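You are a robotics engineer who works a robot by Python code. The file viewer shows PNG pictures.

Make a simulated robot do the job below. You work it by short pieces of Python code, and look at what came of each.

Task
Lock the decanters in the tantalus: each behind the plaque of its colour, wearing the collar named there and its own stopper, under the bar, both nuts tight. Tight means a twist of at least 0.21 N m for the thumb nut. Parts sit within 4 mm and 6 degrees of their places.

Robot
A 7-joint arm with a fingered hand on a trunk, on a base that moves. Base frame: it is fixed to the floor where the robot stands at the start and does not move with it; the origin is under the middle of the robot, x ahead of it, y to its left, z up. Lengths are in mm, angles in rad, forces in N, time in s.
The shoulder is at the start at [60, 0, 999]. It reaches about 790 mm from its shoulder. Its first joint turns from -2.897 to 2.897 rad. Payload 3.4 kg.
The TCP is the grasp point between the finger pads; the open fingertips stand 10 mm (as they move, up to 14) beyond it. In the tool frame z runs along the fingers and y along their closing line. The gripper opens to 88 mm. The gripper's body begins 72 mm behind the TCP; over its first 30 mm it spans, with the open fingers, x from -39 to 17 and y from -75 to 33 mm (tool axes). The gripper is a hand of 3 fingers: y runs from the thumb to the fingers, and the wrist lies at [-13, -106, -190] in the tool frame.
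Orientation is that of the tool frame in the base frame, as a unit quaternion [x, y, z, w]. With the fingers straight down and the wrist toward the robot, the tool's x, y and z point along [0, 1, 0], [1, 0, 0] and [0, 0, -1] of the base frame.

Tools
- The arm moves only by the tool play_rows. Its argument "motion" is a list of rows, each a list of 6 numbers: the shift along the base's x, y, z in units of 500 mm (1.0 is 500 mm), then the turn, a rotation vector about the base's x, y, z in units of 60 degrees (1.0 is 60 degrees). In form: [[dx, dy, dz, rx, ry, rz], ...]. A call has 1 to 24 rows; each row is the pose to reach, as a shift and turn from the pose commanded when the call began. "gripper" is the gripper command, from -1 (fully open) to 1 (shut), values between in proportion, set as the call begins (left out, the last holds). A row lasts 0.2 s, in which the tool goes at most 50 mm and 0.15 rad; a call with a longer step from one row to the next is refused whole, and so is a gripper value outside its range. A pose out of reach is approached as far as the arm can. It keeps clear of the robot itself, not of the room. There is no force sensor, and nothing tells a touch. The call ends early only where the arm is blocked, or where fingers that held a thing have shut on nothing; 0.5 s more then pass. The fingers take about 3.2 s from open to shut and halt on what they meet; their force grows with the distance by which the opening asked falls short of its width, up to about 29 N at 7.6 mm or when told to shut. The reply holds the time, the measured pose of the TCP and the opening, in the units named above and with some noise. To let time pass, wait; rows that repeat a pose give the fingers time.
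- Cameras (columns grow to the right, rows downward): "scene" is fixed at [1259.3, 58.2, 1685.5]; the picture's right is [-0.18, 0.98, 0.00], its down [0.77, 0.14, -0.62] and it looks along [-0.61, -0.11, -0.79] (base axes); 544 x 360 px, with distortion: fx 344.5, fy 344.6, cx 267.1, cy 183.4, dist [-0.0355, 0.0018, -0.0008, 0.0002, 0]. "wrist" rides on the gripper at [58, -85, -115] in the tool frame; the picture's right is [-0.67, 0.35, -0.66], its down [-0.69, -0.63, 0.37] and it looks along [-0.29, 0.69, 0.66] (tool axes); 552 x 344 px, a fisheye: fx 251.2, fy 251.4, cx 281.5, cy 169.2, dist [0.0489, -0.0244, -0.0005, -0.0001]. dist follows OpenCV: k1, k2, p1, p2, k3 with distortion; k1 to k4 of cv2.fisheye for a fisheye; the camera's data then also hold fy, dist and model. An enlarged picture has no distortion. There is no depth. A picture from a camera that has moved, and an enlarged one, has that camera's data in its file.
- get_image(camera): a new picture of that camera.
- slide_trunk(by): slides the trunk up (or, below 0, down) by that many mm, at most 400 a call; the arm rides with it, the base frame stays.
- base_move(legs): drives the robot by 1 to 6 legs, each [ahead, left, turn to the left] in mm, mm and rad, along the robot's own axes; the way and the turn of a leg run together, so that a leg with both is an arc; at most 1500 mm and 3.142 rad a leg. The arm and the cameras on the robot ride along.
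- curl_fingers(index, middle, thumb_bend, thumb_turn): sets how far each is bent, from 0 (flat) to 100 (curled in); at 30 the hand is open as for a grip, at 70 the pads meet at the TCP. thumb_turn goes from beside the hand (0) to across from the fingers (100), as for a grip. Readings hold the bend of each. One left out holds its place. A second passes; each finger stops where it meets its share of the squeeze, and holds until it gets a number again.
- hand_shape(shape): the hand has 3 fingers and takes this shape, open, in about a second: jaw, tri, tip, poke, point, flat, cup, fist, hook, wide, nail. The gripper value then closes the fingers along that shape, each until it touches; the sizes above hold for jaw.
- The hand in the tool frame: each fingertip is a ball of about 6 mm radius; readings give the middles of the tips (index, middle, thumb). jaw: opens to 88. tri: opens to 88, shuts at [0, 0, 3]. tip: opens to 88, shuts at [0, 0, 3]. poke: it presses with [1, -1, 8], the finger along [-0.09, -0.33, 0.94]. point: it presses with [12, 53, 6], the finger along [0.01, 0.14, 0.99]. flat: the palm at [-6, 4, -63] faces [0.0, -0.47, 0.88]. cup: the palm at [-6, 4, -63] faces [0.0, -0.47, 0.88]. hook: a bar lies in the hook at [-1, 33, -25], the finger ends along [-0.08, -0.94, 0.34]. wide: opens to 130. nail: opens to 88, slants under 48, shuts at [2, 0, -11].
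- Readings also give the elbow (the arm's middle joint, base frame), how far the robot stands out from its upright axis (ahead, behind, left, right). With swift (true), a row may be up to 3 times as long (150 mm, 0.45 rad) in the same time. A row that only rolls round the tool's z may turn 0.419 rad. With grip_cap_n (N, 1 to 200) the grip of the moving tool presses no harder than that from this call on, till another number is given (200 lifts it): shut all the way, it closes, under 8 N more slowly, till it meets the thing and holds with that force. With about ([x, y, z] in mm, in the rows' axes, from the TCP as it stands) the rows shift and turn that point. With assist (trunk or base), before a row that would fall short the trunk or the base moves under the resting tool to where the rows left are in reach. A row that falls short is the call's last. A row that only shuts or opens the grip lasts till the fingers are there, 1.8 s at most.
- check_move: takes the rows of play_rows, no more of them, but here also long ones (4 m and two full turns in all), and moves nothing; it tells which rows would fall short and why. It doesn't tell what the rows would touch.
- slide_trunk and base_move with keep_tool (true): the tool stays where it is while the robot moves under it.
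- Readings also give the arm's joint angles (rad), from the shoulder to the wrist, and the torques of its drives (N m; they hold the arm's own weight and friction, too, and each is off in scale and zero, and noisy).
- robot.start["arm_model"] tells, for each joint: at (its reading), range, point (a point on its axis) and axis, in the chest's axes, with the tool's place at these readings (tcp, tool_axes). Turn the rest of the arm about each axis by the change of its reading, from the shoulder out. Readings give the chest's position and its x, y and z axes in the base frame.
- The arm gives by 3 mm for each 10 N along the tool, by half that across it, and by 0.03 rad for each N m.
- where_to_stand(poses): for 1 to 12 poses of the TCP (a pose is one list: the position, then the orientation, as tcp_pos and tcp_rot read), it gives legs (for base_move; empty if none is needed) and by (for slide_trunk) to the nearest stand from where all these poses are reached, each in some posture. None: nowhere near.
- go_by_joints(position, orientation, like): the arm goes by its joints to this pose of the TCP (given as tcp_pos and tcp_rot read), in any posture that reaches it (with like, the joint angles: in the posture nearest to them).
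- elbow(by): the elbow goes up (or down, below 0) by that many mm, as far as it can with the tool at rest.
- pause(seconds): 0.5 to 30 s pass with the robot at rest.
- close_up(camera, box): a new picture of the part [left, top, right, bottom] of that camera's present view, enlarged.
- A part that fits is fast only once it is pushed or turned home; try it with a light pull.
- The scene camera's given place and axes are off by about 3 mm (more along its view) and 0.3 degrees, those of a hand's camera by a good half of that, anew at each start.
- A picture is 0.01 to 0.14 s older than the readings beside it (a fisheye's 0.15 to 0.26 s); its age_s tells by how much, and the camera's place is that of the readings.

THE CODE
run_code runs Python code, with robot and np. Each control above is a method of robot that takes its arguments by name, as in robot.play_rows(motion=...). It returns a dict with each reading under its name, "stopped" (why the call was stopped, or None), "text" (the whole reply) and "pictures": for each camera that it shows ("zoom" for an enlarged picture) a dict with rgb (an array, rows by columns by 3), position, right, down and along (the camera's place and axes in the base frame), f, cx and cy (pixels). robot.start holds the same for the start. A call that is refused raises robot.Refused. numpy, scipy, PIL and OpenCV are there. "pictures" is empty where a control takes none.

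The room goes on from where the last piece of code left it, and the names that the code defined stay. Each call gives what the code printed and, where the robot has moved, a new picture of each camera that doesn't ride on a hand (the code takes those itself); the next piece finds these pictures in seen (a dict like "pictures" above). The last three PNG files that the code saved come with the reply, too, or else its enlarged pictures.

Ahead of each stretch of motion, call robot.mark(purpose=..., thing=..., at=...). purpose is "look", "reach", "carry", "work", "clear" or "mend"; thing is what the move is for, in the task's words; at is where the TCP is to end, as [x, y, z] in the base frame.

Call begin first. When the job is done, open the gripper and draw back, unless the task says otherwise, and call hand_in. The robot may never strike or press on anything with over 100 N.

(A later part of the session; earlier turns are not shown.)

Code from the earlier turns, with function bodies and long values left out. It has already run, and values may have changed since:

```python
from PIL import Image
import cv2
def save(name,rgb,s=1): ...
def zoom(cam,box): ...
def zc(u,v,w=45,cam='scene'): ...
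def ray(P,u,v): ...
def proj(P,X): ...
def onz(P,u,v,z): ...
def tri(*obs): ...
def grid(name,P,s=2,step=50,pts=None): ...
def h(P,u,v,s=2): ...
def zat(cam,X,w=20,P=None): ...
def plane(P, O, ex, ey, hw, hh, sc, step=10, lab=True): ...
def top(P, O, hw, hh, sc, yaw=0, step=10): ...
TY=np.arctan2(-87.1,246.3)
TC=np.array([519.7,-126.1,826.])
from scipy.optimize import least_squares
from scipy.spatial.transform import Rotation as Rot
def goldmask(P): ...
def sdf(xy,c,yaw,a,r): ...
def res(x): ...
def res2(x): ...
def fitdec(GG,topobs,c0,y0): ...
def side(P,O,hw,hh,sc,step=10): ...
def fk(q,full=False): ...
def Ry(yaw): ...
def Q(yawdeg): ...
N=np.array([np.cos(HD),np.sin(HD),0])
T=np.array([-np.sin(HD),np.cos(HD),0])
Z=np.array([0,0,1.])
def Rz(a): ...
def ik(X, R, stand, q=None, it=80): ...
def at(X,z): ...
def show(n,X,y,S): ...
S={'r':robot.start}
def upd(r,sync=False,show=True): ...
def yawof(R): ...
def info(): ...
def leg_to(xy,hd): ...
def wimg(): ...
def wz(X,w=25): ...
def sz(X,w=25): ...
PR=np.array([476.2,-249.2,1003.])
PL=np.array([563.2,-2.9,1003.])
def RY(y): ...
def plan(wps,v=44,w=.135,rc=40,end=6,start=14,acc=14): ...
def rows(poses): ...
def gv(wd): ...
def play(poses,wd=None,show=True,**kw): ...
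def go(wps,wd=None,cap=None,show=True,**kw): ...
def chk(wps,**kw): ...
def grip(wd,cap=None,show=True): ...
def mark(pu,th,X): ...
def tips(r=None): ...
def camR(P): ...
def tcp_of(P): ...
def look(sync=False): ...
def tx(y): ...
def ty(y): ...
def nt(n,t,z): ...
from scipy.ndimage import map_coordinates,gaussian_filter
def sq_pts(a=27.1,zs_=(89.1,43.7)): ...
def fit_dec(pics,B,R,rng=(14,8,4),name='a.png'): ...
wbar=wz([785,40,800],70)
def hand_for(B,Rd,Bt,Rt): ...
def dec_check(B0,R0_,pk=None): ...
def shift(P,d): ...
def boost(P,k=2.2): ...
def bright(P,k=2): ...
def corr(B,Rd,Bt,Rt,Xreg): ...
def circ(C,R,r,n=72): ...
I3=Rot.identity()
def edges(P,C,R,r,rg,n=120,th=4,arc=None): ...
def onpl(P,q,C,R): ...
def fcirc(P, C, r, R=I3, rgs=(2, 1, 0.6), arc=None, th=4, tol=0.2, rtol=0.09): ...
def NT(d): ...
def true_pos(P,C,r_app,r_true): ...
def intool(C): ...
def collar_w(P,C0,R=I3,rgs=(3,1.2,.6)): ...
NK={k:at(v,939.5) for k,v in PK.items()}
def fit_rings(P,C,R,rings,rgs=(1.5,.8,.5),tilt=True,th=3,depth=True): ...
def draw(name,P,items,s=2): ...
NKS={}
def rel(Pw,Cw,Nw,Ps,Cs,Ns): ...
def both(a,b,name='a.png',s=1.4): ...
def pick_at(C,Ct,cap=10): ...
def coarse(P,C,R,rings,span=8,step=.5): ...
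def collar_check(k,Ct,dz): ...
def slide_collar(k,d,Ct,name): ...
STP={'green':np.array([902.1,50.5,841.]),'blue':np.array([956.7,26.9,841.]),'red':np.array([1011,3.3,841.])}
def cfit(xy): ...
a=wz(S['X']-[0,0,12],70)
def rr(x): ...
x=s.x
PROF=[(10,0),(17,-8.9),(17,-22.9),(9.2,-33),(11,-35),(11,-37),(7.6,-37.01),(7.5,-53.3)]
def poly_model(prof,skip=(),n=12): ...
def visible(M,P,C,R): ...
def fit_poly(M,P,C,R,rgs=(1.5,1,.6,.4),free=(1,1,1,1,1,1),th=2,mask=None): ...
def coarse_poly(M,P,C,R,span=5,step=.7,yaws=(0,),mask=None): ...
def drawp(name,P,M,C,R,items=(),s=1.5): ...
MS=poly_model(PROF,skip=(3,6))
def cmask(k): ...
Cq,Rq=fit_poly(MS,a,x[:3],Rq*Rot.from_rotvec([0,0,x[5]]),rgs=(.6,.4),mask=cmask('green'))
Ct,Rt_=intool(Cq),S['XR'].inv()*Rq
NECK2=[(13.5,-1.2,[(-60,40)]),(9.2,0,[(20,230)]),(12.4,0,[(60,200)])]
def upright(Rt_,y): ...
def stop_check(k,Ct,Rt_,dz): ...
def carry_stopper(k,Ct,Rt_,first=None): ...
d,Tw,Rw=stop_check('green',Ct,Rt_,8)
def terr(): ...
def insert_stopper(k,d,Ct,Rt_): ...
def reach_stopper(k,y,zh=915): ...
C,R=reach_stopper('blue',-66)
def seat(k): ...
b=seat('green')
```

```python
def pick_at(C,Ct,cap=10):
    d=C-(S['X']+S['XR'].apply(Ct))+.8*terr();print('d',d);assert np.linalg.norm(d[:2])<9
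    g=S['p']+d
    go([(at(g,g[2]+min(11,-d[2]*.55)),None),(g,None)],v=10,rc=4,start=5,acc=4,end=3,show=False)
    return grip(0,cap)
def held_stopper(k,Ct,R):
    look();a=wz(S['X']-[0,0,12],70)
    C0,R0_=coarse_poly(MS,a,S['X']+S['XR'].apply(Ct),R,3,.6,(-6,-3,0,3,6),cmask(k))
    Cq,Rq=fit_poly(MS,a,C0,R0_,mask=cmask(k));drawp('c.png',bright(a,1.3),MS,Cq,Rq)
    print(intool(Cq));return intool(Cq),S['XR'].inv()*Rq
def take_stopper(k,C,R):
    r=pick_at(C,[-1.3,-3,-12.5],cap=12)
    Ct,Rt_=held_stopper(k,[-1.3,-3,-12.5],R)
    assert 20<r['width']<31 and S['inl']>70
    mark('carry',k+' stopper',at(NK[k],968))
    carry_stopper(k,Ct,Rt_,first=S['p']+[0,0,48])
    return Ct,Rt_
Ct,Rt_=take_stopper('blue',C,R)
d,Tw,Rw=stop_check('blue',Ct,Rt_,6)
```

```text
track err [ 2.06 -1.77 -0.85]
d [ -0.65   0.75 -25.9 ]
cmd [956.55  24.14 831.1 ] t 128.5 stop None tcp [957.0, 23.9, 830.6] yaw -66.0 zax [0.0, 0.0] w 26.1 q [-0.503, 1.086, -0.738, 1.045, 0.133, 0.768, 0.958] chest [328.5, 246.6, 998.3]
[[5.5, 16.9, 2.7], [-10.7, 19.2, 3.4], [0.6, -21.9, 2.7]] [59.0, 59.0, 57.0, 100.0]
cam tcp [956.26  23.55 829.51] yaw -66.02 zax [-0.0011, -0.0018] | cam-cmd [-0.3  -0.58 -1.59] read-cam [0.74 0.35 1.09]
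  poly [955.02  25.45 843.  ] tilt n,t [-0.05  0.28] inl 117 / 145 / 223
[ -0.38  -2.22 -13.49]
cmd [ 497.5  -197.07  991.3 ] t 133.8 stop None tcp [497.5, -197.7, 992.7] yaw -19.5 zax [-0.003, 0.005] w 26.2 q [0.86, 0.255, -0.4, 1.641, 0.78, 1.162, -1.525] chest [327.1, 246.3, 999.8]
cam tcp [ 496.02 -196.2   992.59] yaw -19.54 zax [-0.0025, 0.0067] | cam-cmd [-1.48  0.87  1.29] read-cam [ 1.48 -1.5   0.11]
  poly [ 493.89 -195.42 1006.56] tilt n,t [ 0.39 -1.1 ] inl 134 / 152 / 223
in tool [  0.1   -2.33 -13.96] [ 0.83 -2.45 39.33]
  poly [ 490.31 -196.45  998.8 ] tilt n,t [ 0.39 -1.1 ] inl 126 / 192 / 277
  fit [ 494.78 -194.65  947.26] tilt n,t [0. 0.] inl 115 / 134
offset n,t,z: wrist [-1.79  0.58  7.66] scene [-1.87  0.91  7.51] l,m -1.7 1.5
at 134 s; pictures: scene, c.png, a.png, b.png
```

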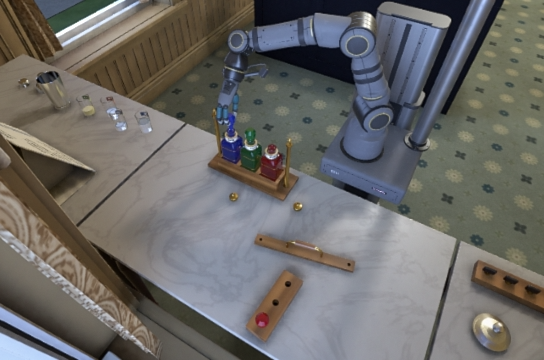

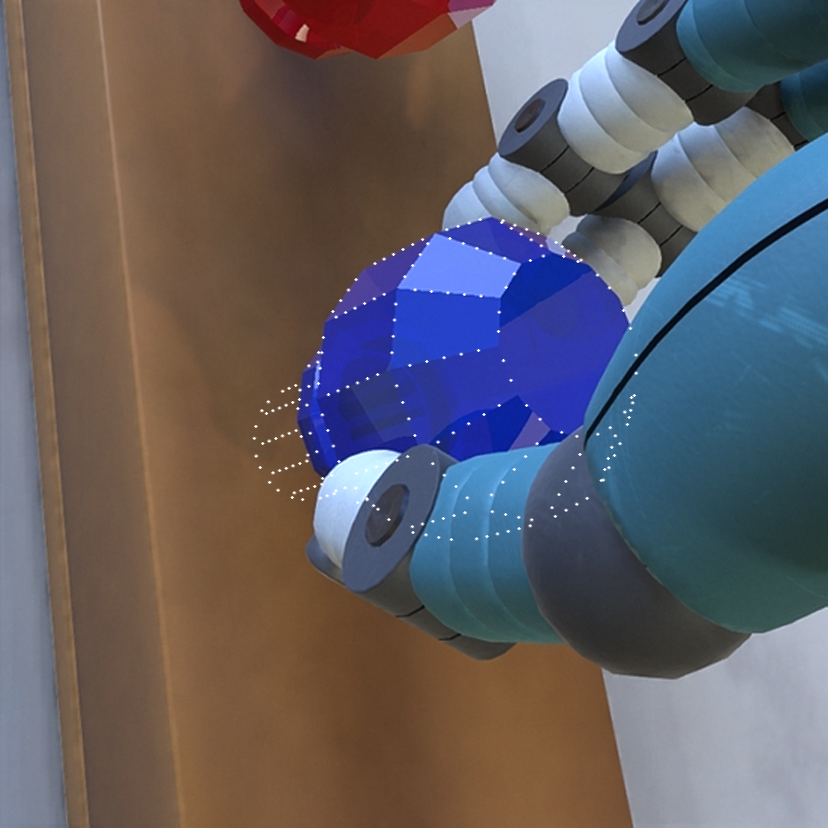

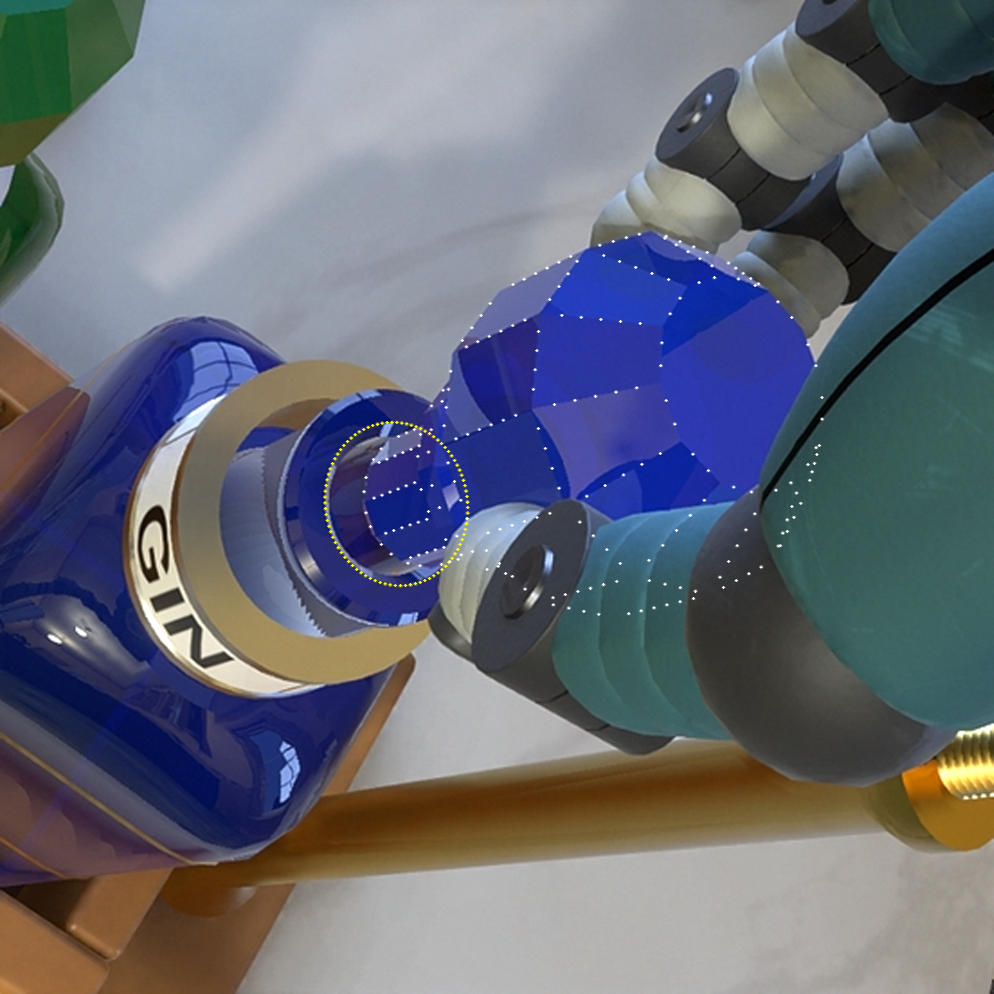

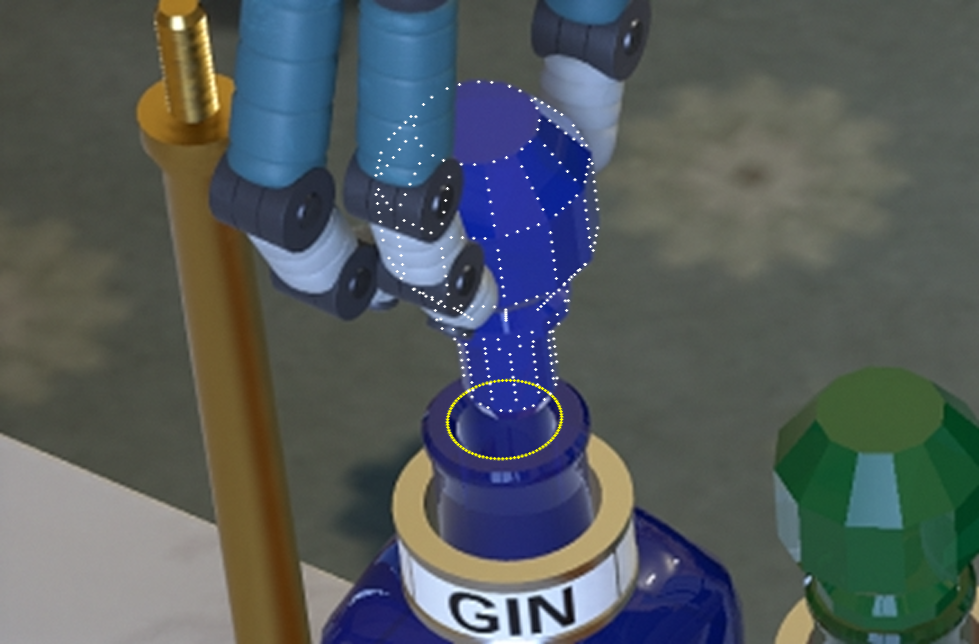

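```python
Cq=Tw+Rw.apply([0,0,53.3]);Ct,Rt_=intool(Cq),S['XR'].inv()*Rw
insert_stopper('blue',d,Ct,Rt_)
```

```text
track err [-0.59 -0.13  0.85]
[-0.81, -6.66, -0.17, -3.43, 0.43, 0.03, 0.07]
[-0.73, -5.93, -0.05, -3.57, 0.54, 0.02, 0.02]
cam tcp [ 498.44 -198.39  979.18] yaw -19.55 zax [-0.0021, 0.006] | cam-cmd [-0.09 -0.06  0.82] read-cam [ 0.76 -1.01 -0.58]
  poly [ 496.34 -197.78  993.14] tilt n,t [ 0.47 -0.79] inl 132 / 150 / 223
[ -0.06  -2.24 -13.96]
track err [ 0.53 -0.41 -0.03]
cmd [ 498.53 -198.33  966.56] t 136.4 stop None tcp [499.6, -199.4, 967.9] yaw -19.5 zax [-0.003, 0.005] w 26.8 q [0.864, 0.284, -0.389, 1.684, 0.813, 1.107, -1.58] chest [327.0, 246.5, 999.9]
[-0.8, -5.94, -0.01, -3.24, 0.5, -0.03, -0.02]
cam tcp [ 497.95 -198.47  967.06] yaw -19.44 zax [-0.0025, 0.006] | cam-cmd [-0.58 -0.14  0.5 ] read-cam [ 1.65 -0.93  0.84]
  poly [ 495.58 -198.06  981.15] tilt n,t [ 0.62 -0.46] inl 117 / 140 / 224
[ -0.33  -2.43 -14.09]
track err [ 0.58 -0.43  0.5 ]
  poly [ 495.44 -197.08  976.5 ] tilt n,t [ 0.62 -0.46] inl 108 / 181 / 278
scene: top vs seat [ 2.23  0.   37.  ]
at 136 s; pictures: scene, a.png
```

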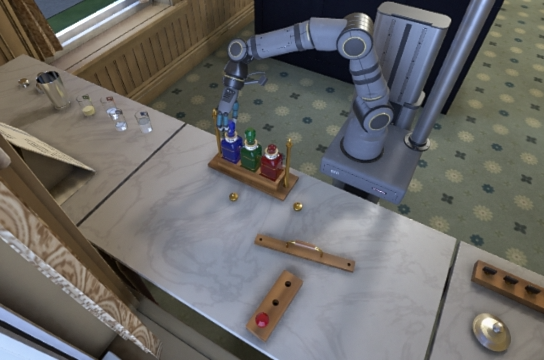

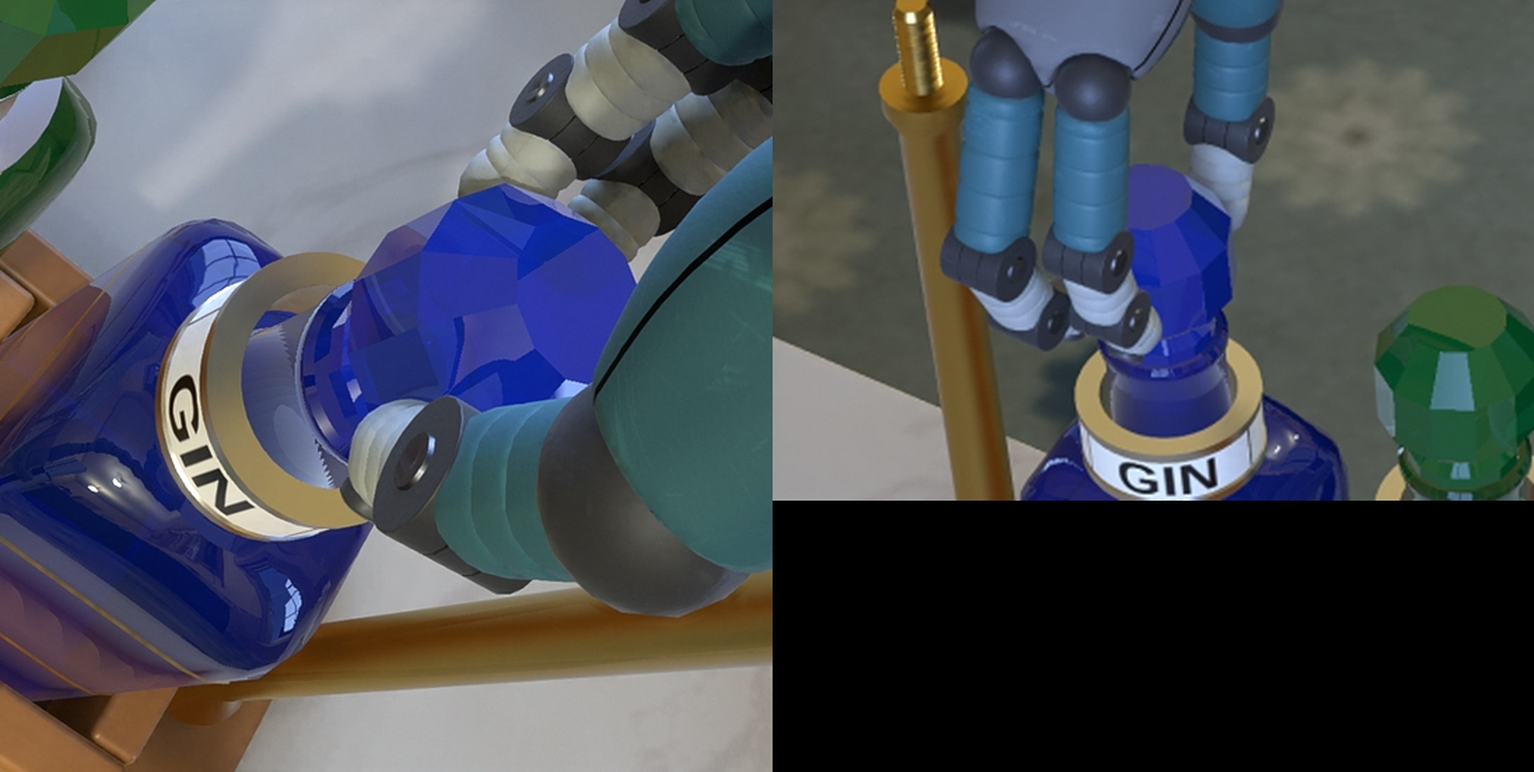

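```python
mark('clear','blue stopper',at(S['p'],1015))
grip(52,show=False)
for y in (-36,-6,-21):
    g=STP['red']-1.5*N-2*T+1.5*tx(y)+3*ty(y)
    print(y,robot.check_move(motion=rows([(at(S['p'],1018),S['R'])]+[(at(g,z),RY(y)) for z in (915,900,885,870,857,831)]))['text'].split('\n')[0])
```

```text
-36 every row is in reach
-6 would fall short: row 2 (row 2: the arm is stretched; short by 7.0 mm and 0.0 rad; another posture of the arm reaches the last pose; with assist the robot looks for a place from which the rows are in reach)
-21 every row is in reach
at 138 s; pictures: scene
```

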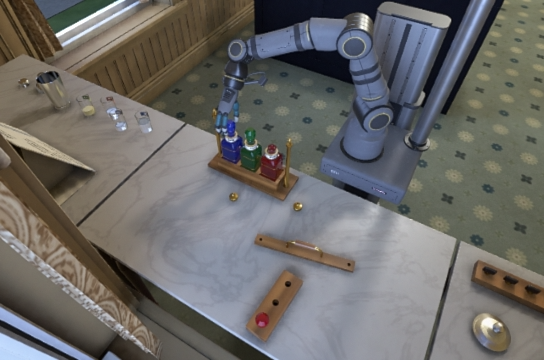

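```python
C,R=reach_stopper('red',-34,zh=895)
b=seat('blue');grid('b.png',b)
```

```text
cmd [1012.24    1.48  857.  ] t 142.3 stop None tcp [1014.5, 0.1, 857.1] yaw -33.7 zax [0.004, 0.005] w 51.7 q [-0.175, 1.18, -0.478, 0.623, 0.328, 0.761, 0.204] chest [328.3, 246.3, 998.5]
cam tcp [1013.49    0.44  857.04] yaw -33.73 zax [0.0025, 0.0037] | cam-cmd [ 1.25 -1.05  0.04] read-cam [ 1.01 -0.34  0.06]
  poly [1008.85    2.76  843.91] tilt n,t [0.05 0.26] inl 142 / 150 / 226
[-0.7  -5.16 13.13]
  poly [ 494.49 -196.14  976.5 ] tilt n,t [-0.21 -0.04] inl 184 / 234 / 279
blue top vs seat [ 1.02  0.57 37.  ] flange [1.16 0.6  0.  ]
at 142 s; pictures: scene, a.png, b.png
```

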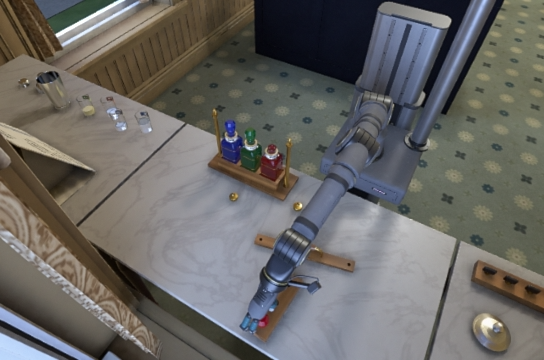

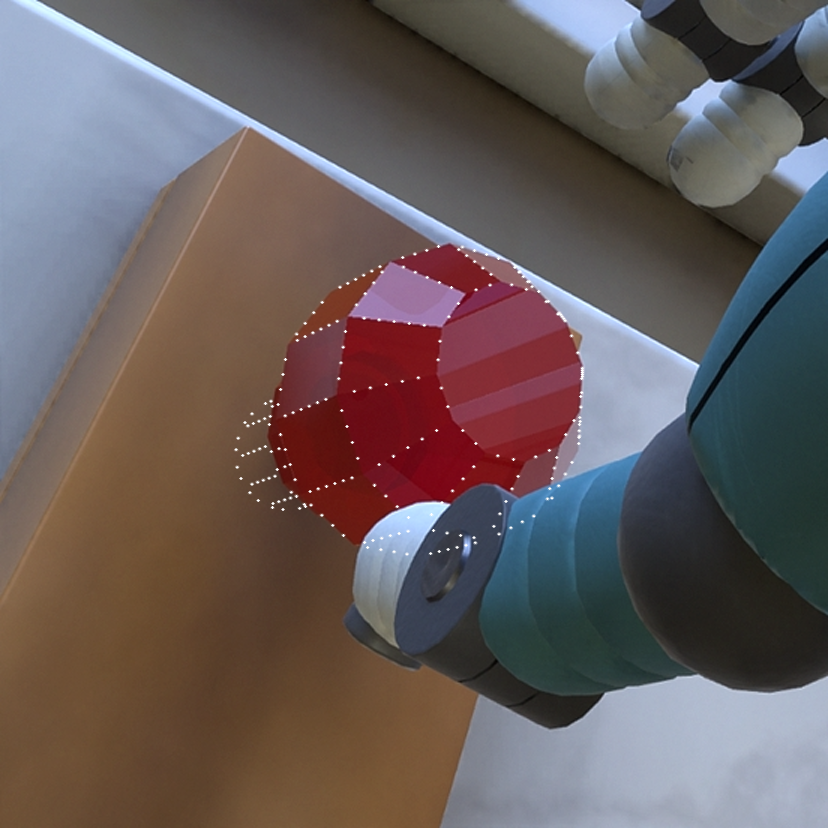

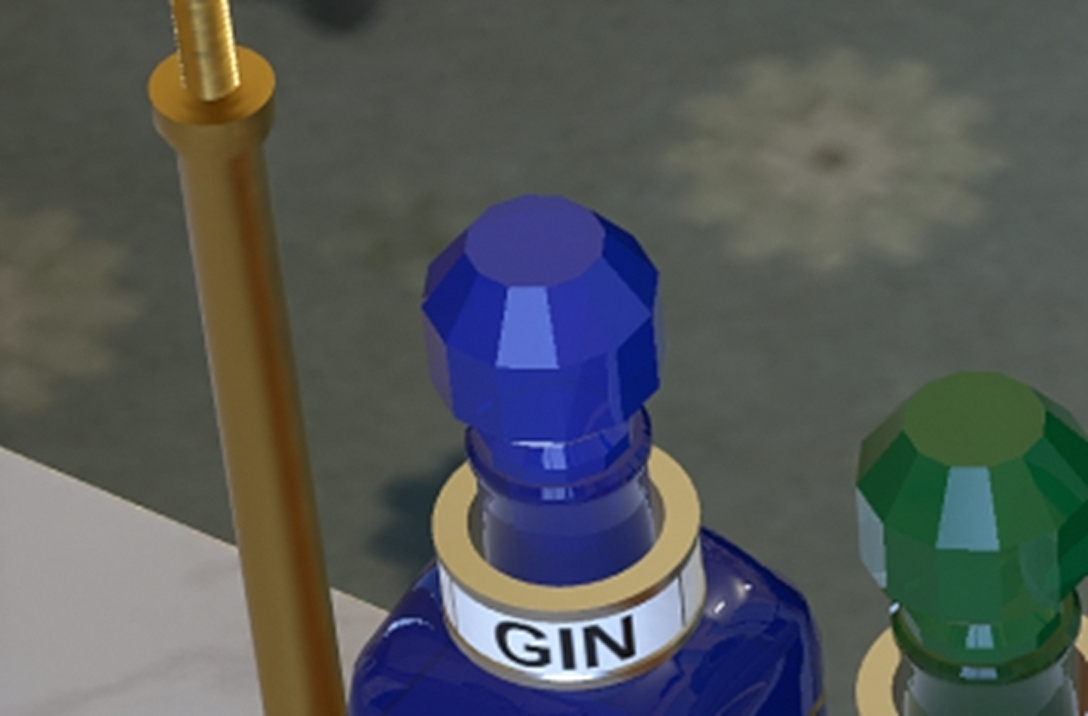

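```python
Ct,Rt_=take_stopper('red',C,R)
d,Tw,Rw=stop_check('red',Ct,Rt_,6)
```

```text
track err [ 2.13 -0.46 -0.42]
d [  0.09   0.87 -25.97]
cmd [1012.33    2.35  831.03] t 145.7 stop None tcp [1012.9, 0.9, 832.1] yaw -33.7 zax [0.004, 0.005] w 26.8 q [-0.187, 1.192, -0.468, 0.688, 0.33, 0.689, 0.201] chest [328.4, 246.3, 998.5]
[[5.7, 17.5, 2.6], [-8.9, 19.1, 2.9], [-0.2, -22.3, 1.7]] [60.0, 58.0, 56.0, 100.0]
cam tcp [1010.78    1.52  831.68] yaw -33.75 zax [0.0026, 0.0054] | cam-cmd [-1.55 -0.83  0.65] read-cam [ 2.12 -0.62  0.42]
  poly [1008.22    2.45  843.59] tilt n,t [0.19 0.13] inl 96 / 108 / 222
[ -0.58  -2.66 -11.91]
cmd [548.34 -56.88 992.9 ] t 150.7 stop None tcp [548.3, -59.4, 992.4] yaw -19.5 zax [0.003, 0.007] w 25.3 q [0.286, -0.33, -0.613, 2.192, 0.424, 0.855, -1.133] chest [327.6, 247.0, 998.6]
cam tcp [547.89 -58.43 992.65] yaw -19.69 zax [0.0044, 0.0051] | cam-cmd [-0.46 -1.55 -0.25] read-cam [ 0.41 -0.97 -0.25]
  poly [ 544.68  -58.62 1004.33] tilt n,t [-0.56 -2.22] inl 128 / 138 / 223
in tool [ -1.18  -2.93 -11.69] [ 0.55 -2.54 41.58]
  poly [544.73 -56.98 998.8 ] tilt n,t [-0.56 -2.22] inl 112 / 164 / 278
  fit [544.7  -57.87 945.03] tilt n,t [0. 0.] inl 112 / 122
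offset n,t,z: wrist [1.13 1.09 5.3 ] scene [1.11 1.35 5.2 ] l,m 0.7 -0.8
at 151 s; pictures: scene, c.png, a.png, b.png
```

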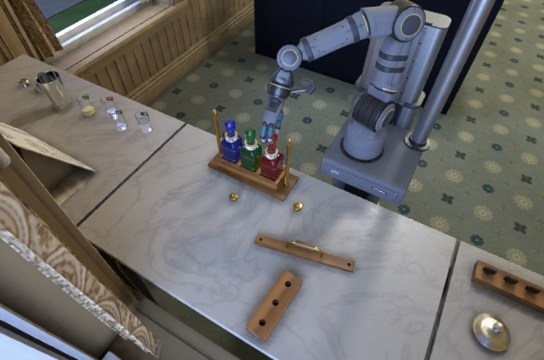

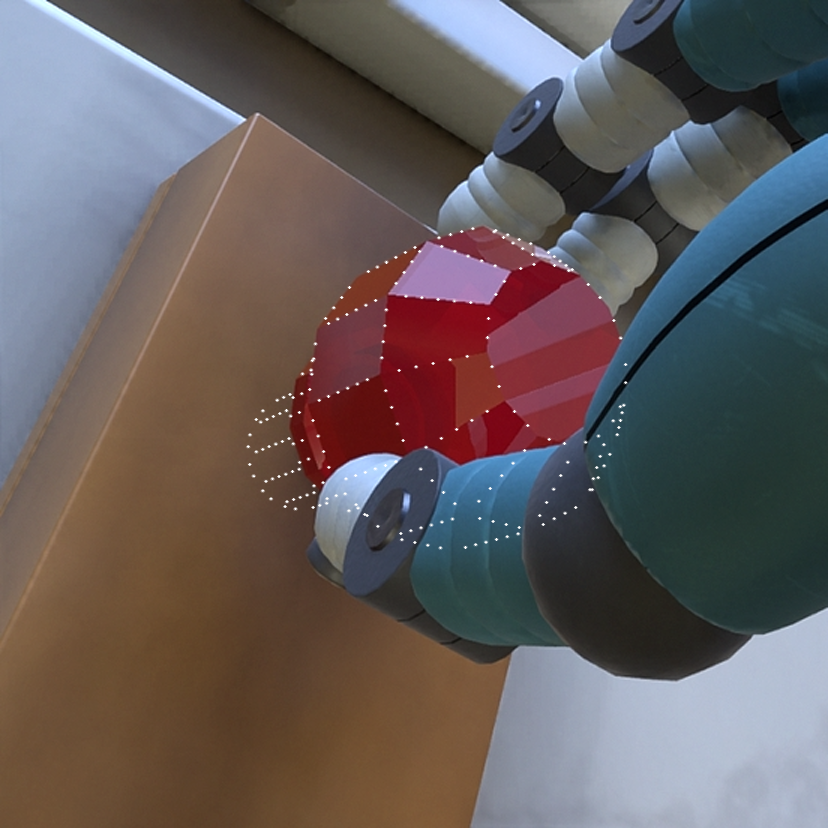

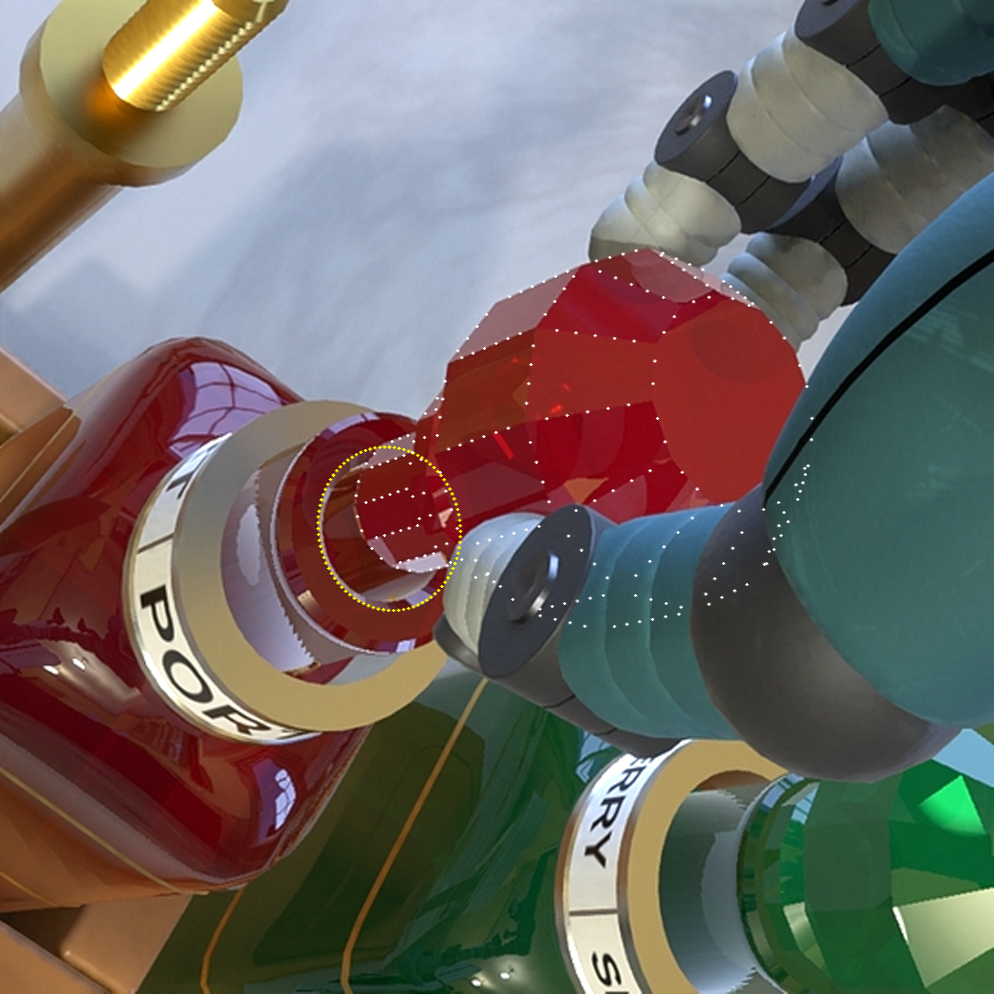

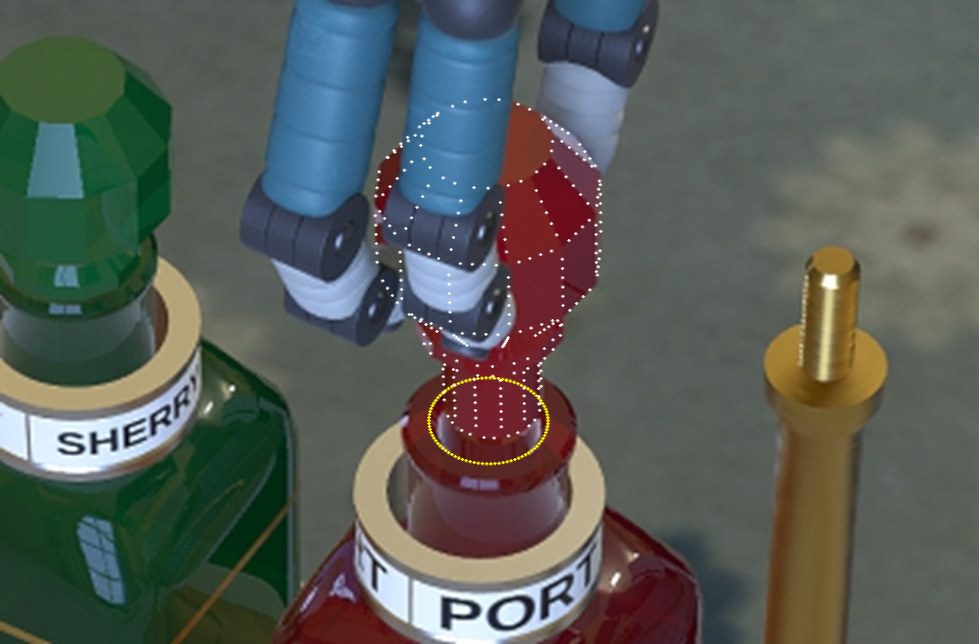

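```python
Cq=Tw+Rw.apply([0,0,53.3]);Ct,Rt_=intool(Cq),S['XR'].inv()*Rw
k='red';dR=Rot.from_rotvec(np.cross(Rw.apply(Z),Z));Rn=dR*S['R']
e=terr();dd=d-.7*e;g=S['p']-at(dd,0)+dR.apply(S['X']-Tw)-(S['X']-Tw);tot=dd[2]+16.3;print(NT(g-S['p']))
play([(g-[0,0,z],Rn) for z in np.array([.08,.22,.45,.72,1])*(dd[2]+6)],show=False);print(S['r']['joint torques'])
look();a=wz(S['X']-[0,0,22],70);b=sz(NK[k]+[0,0,22],25)
Cw,Rw=fit_poly(MS,a,S['X']+S['XR'].apply(Ct),S['XR']*Rt_,mask=cmask(k));print(intool(Cw));e=terr()
if np.linalg.norm(intool(Cw)-Ct)>1.8 or Rw.apply(Z)[2]<np.cos(.05) or e[2]>1.8:
    both(a,b);print('CHECK',tot-dd[2]-6)
else:
    play([(g-[0,0,z],Rn) for z in (tot-6.5,tot-3,tot-.5,tot+1.5)]);print(S['r']['joint torques'])
    look();a=wz(S['X']-[0,0,22],70);b=seat('red');both(bright(a,1.3),b)
sbar=sz([791,82,800],62);grid('b.png',sbar)
wb2=wz([791,82,810],55);grid('c.png',wb2)
```

```text
track err [ 0.48 -1.99 -0.9 ]
[-0.37 -1.   -0.03]
[-0.78, -1.51, 1.19, -3.49, 0.42, -0.13, -0.01]
cam tcp [548.1  -58.74 980.94] yaw -19.57 zax [-0.0173, -0.0257] | cam-cmd [ 0.44 -1.04 -0.05] read-cam [1.1  0.44 1.56]
  poly [545.1  -58.2  992.57] tilt n,t [-0.01 -0.33] inl 110 / 123 / 223
[ -0.84  -3.09 -11.59]
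track err [ 1.26 -0.27  0.38]
cmd [547.66 -57.7  969.19] t 153.2 stop None tcp [548.0, -58.6, 970.8] yaw -19.6 zax [-0.017, -0.024] w 25.1 q [0.276, -0.321, -0.62, 2.257, 0.428, 0.766, -1.176] chest [327.7, 247.0, 998.6]
[-0.62, -1.61, 1.24, -3.52, 0.35, -0.16, 0.01]
cam tcp [547.87 -58.55 969.91] yaw -19.54 zax [-0.017, -0.0252] | cam-cmd [ 0.21 -0.85  0.72] read-cam [ 0.13 -0.05  0.89]
  poly [544.05 -56.3  976.5 ] tilt n,t [-1.18  0.22] inl 88 / 146 / 277
red top vs seat [ 0.44  0.09 37.  ] flange [ 1.2  -0.05  0.01]
at 153 s; pictures: scene, a.png, b.png, c.png
```

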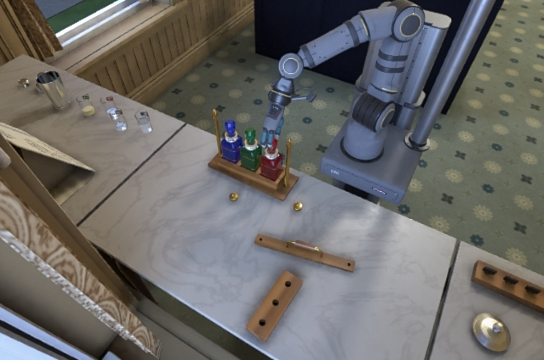

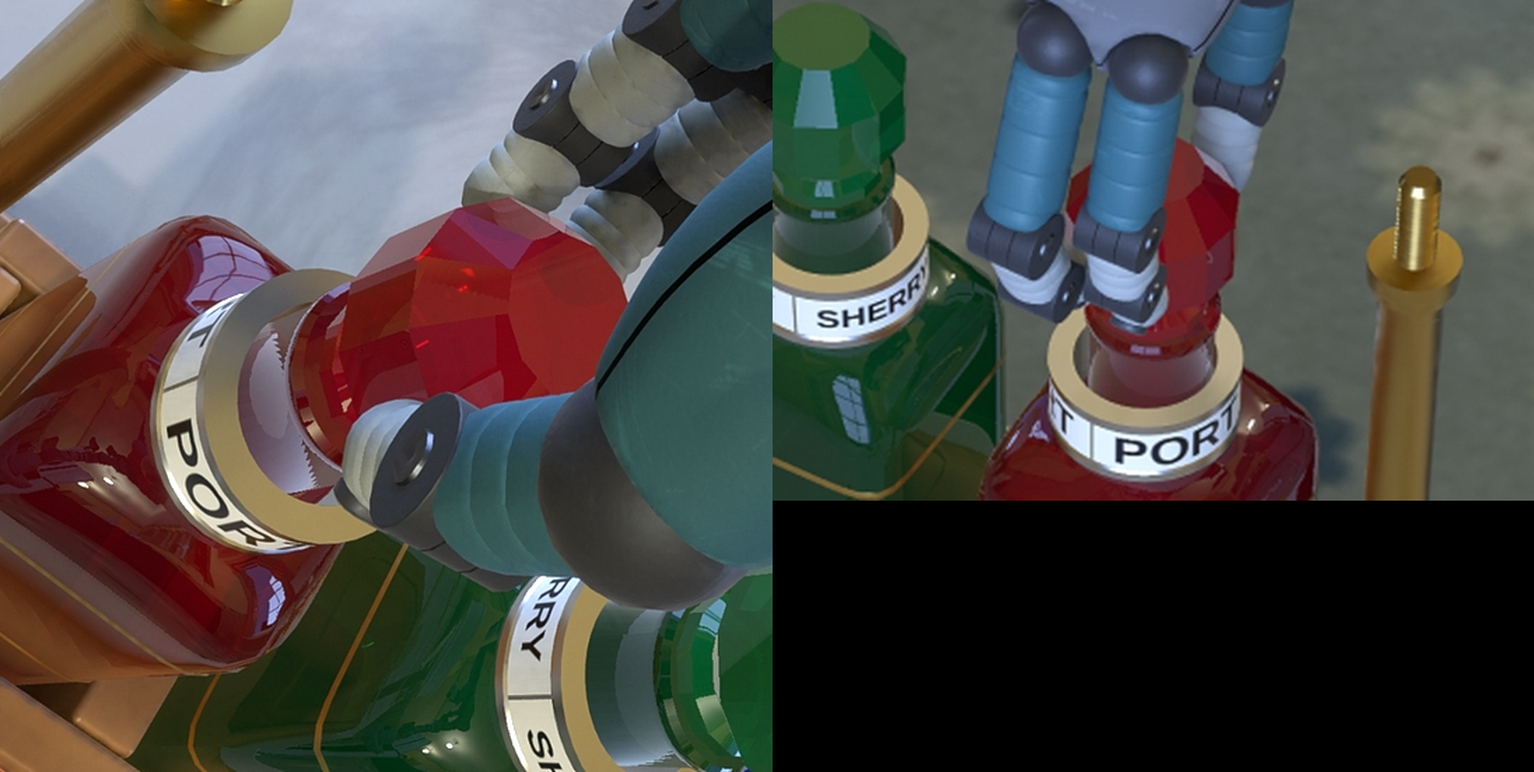

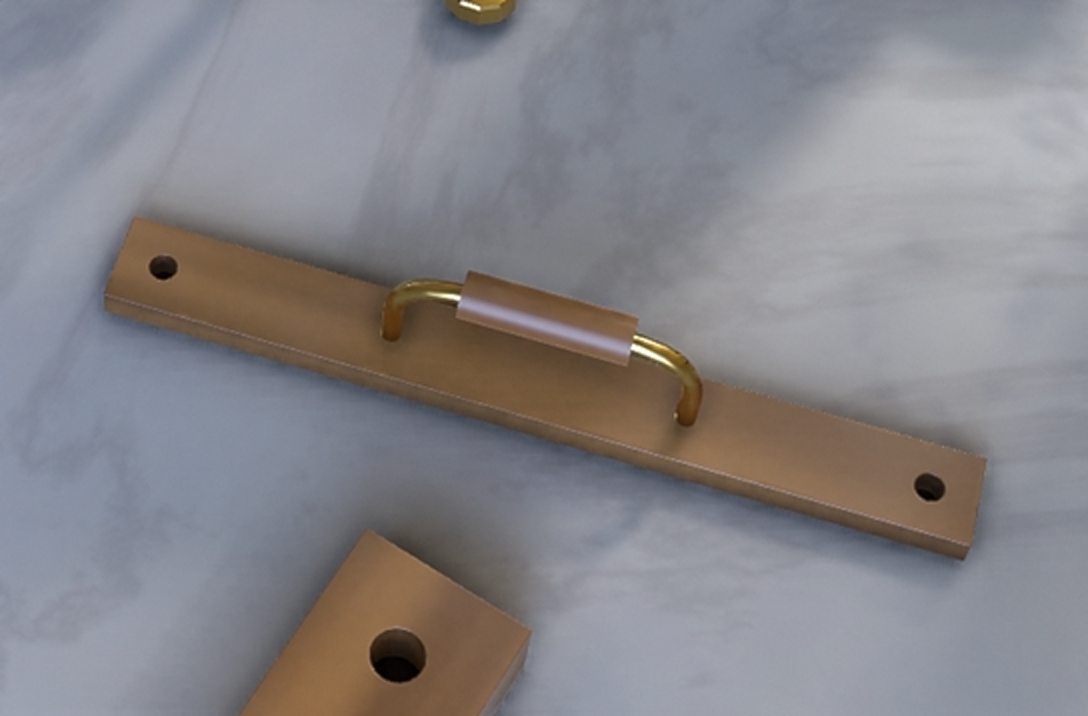

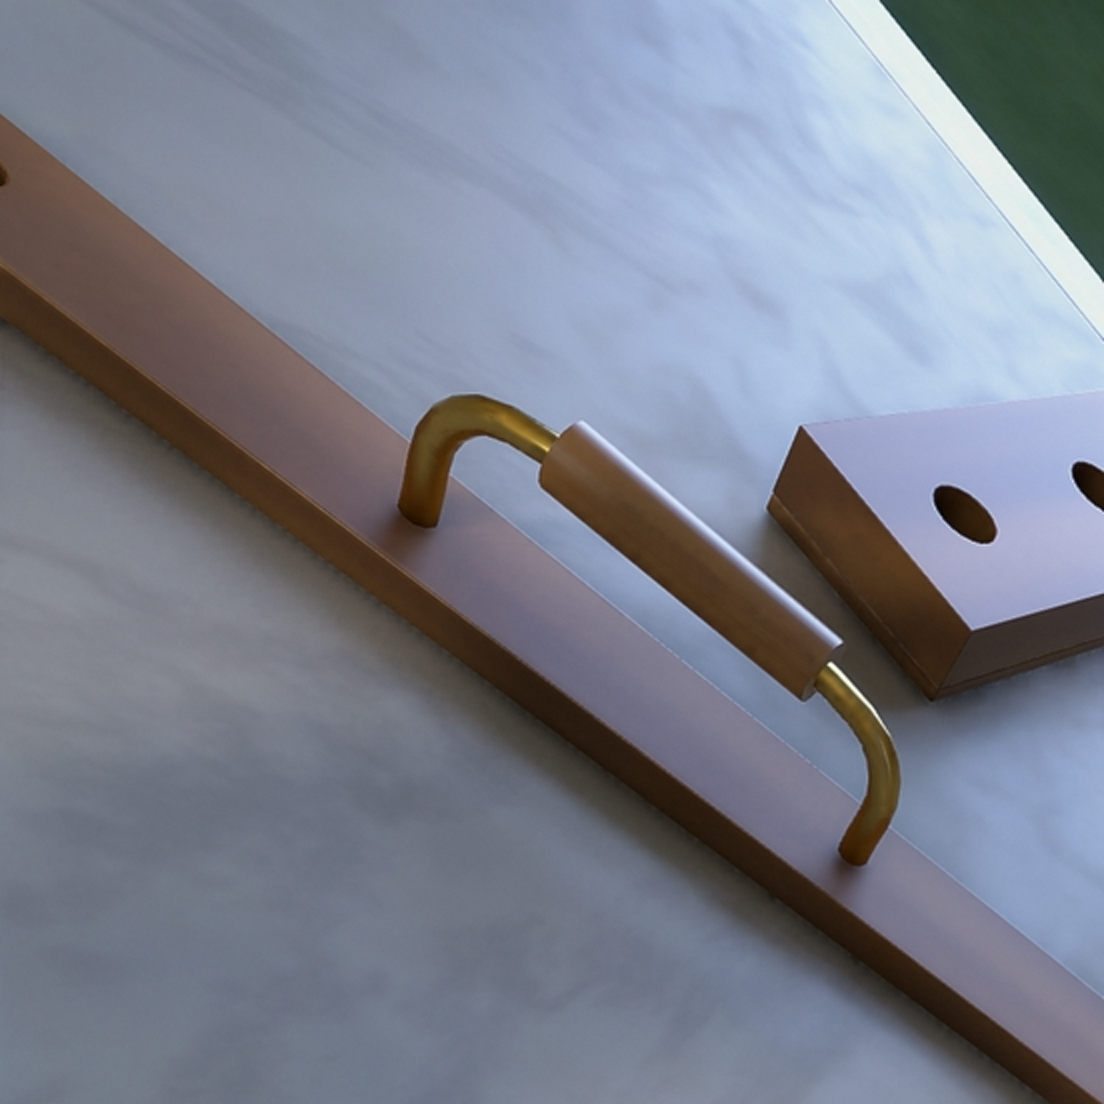

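```python
hR=fcirc(sbar,onz(*h(sbar,163,267),788.5),4.8,rgs=(1.2,.8,.6),tol=.3,rtol=.2);hL=fcirc(sbar,onz(*h(sbar,930,487),788.5),4.8,rgs=(1.2,.8,.6),tol=.3,rtol=.2)
print(hR,hL,np.linalg.norm(hL[0]-hR[0]))
BC=(hR[0]+hL[0])/2;BU=(hL[0]-hR[0])/np.linalg.norm(hL[0]-hR[0]);BY=np.degrees(np.arctan2(-BU[0],BU[1]));print(BC,BY)
print('hole wrist',fcirc(wbar,onz(*h(wbar,675,1042),790),4.8,rgs=(1.2,.8,.6),tol=.3,rtol=.2))
save('a.png',np.vstack([plane(P,BC+[0,0,20],-BU,Z,70,35,7,5) for P in (sbar,wb2)]))
save('b.png',top(sbar,BC,155,30,4.5,np.radians(BY)))
sR=sz(PR,14);sL=sz(PL,14)
save('c.png',np.hstack([top(sR,at(PR,982),14,14,12,TY,5),top(sL,at(PL,982),14,14,12,TY,5),top(sR,at(PR,1003),14,14,12,TY,5),top(sL,at(PL,1003),14,14,12,TY,5)]))
for y in (BY,):
    chk([(at(S['p'],1018),-19.5),(at(S['p']+115*N+25*T,1015),-18),(at(BC,900),y),(at(BC,828),y)],rc=[22,50,28])
```

```text
(array([774.29, -48.26, 788.5 ]), 4.649121422033779, 120) (array([809.  , 210.09, 788.5 ]), 4.762213597195498, 120) 260.67441960524735
[791.64  80.91 788.5 ] -7.652111818749234
hole wrist (array([774.04, -46.65, 790.  ]), 4.709510517242884, 120)
13 rows: every row is in reach
fingertips at the last pose, as now bent (base frame): [[809.0, 83.0, 825.0], [808.0, 69.0, 825.0], [770.0, 84.0, 825.0]]
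at 153 s; pictures: scene, a.png, b.png, c.png
```

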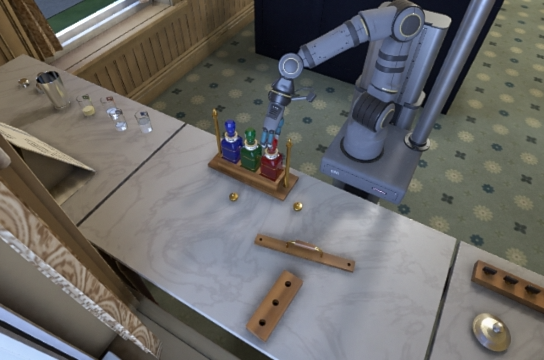

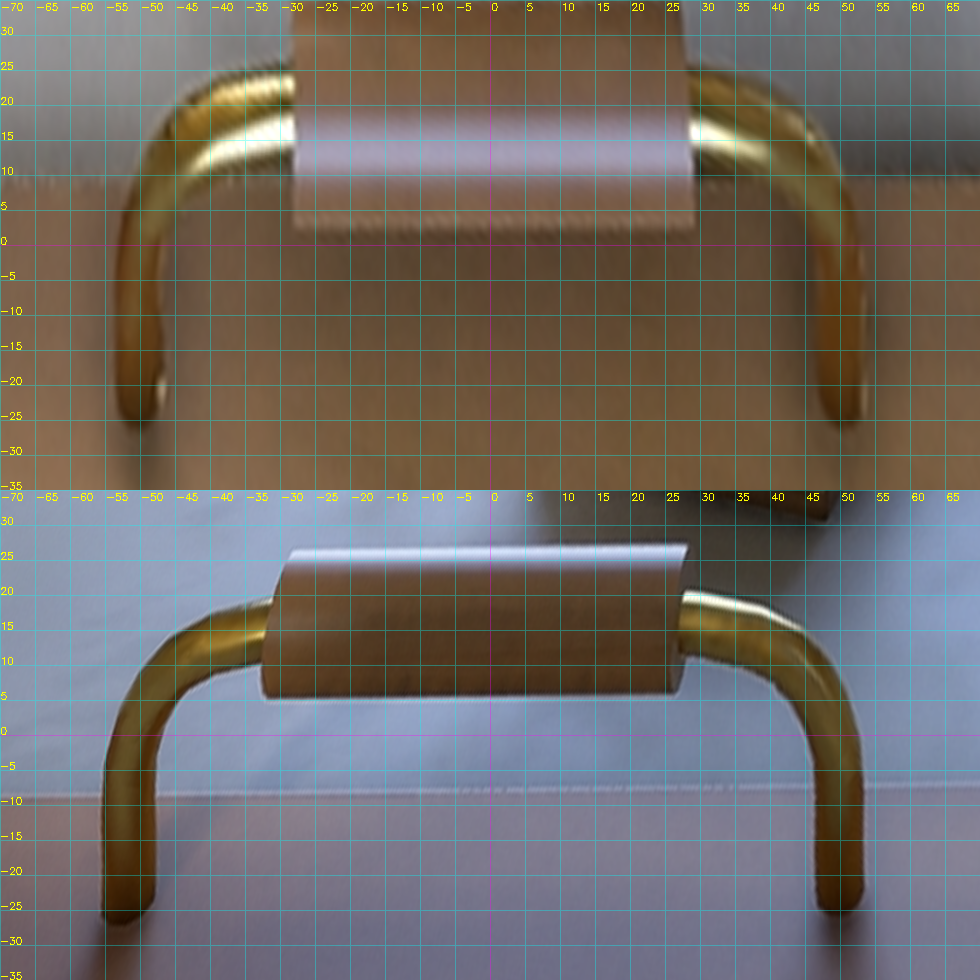

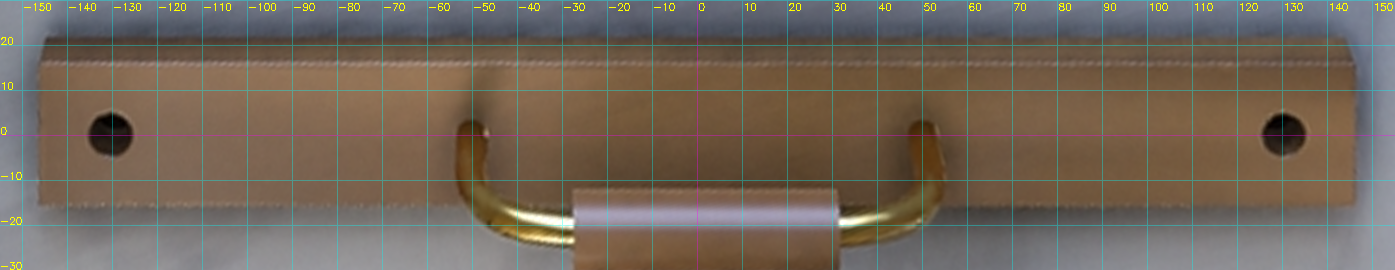

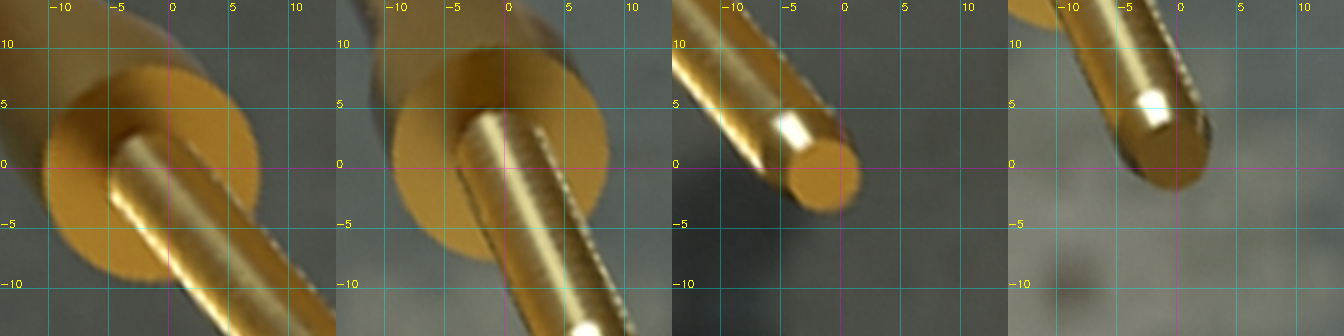

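```python
play([(S['p']-[0,0,1.3],S['R'])],show=False)
mark('clear','red stopper',at(S['p'],1015))
grip(50,show=False)
mark('reach','bar',at(BC,833))
g=BC+1*BU
go([(at(S['p'],1018),-19.5),(at(S['p']+105*N+30*T,1012),-18),(at(g,905),BY),(at(g,858),BY)],rc=[22,50,28])
look();wa=wz(BC+[0,0,20],110);grid('a.png',wa,pts=tips())
wl=wz(hL[0],30);wr=wz(hR[0],30)
HOLE=[(4.72,0,None)]
HH=[fcirc(P,coarse(P,h_[0]+[0,0,4],I3,HOLE,8),4.72,rgs=(1,.6,.4),rtol=.15) for P,h_ in ((wl,hL),(wr,hR))];print(HH)
both(wl,wr,'b.png',1)
b=seat('red');grid('c.png',sz(at(TC,930),55))
```

```text
cmd [791.78  81.9  858.  ] t 158.1 stop None tcp [792.6, 80.1, 856.2] yaw -7.5 zax [-0.001, 0.002] w 50.6 q [0.035, 0.229, -0.075, 2.138, 0.935, 0.253, -1.168] chest [327.6, 246.5, 998.7]
cam tcp [791.89  80.5  855.94] yaw -7.64 zax [-0.0026, 0.0008] | cam-cmd [ 0.11 -1.41 -2.06] read-cam [ 0.71 -0.4   0.26]
[(array([802.99, 207.96, 792.5 ]), 4.746323225118654, 117), (array([771.22, -45.49, 792.5 ]), 4.7278842787726365, 120)]
  poly [544.54 -56.41 976.5 ] tilt n,t [-0.68 -0.05] inl 154 / 213 / 277
red top vs seat [ 0.94  0.16 37.  ] flange [1.38 0.19 0.  ]
at 158 s; pictures: scene, a.png, b.png, c.png
```

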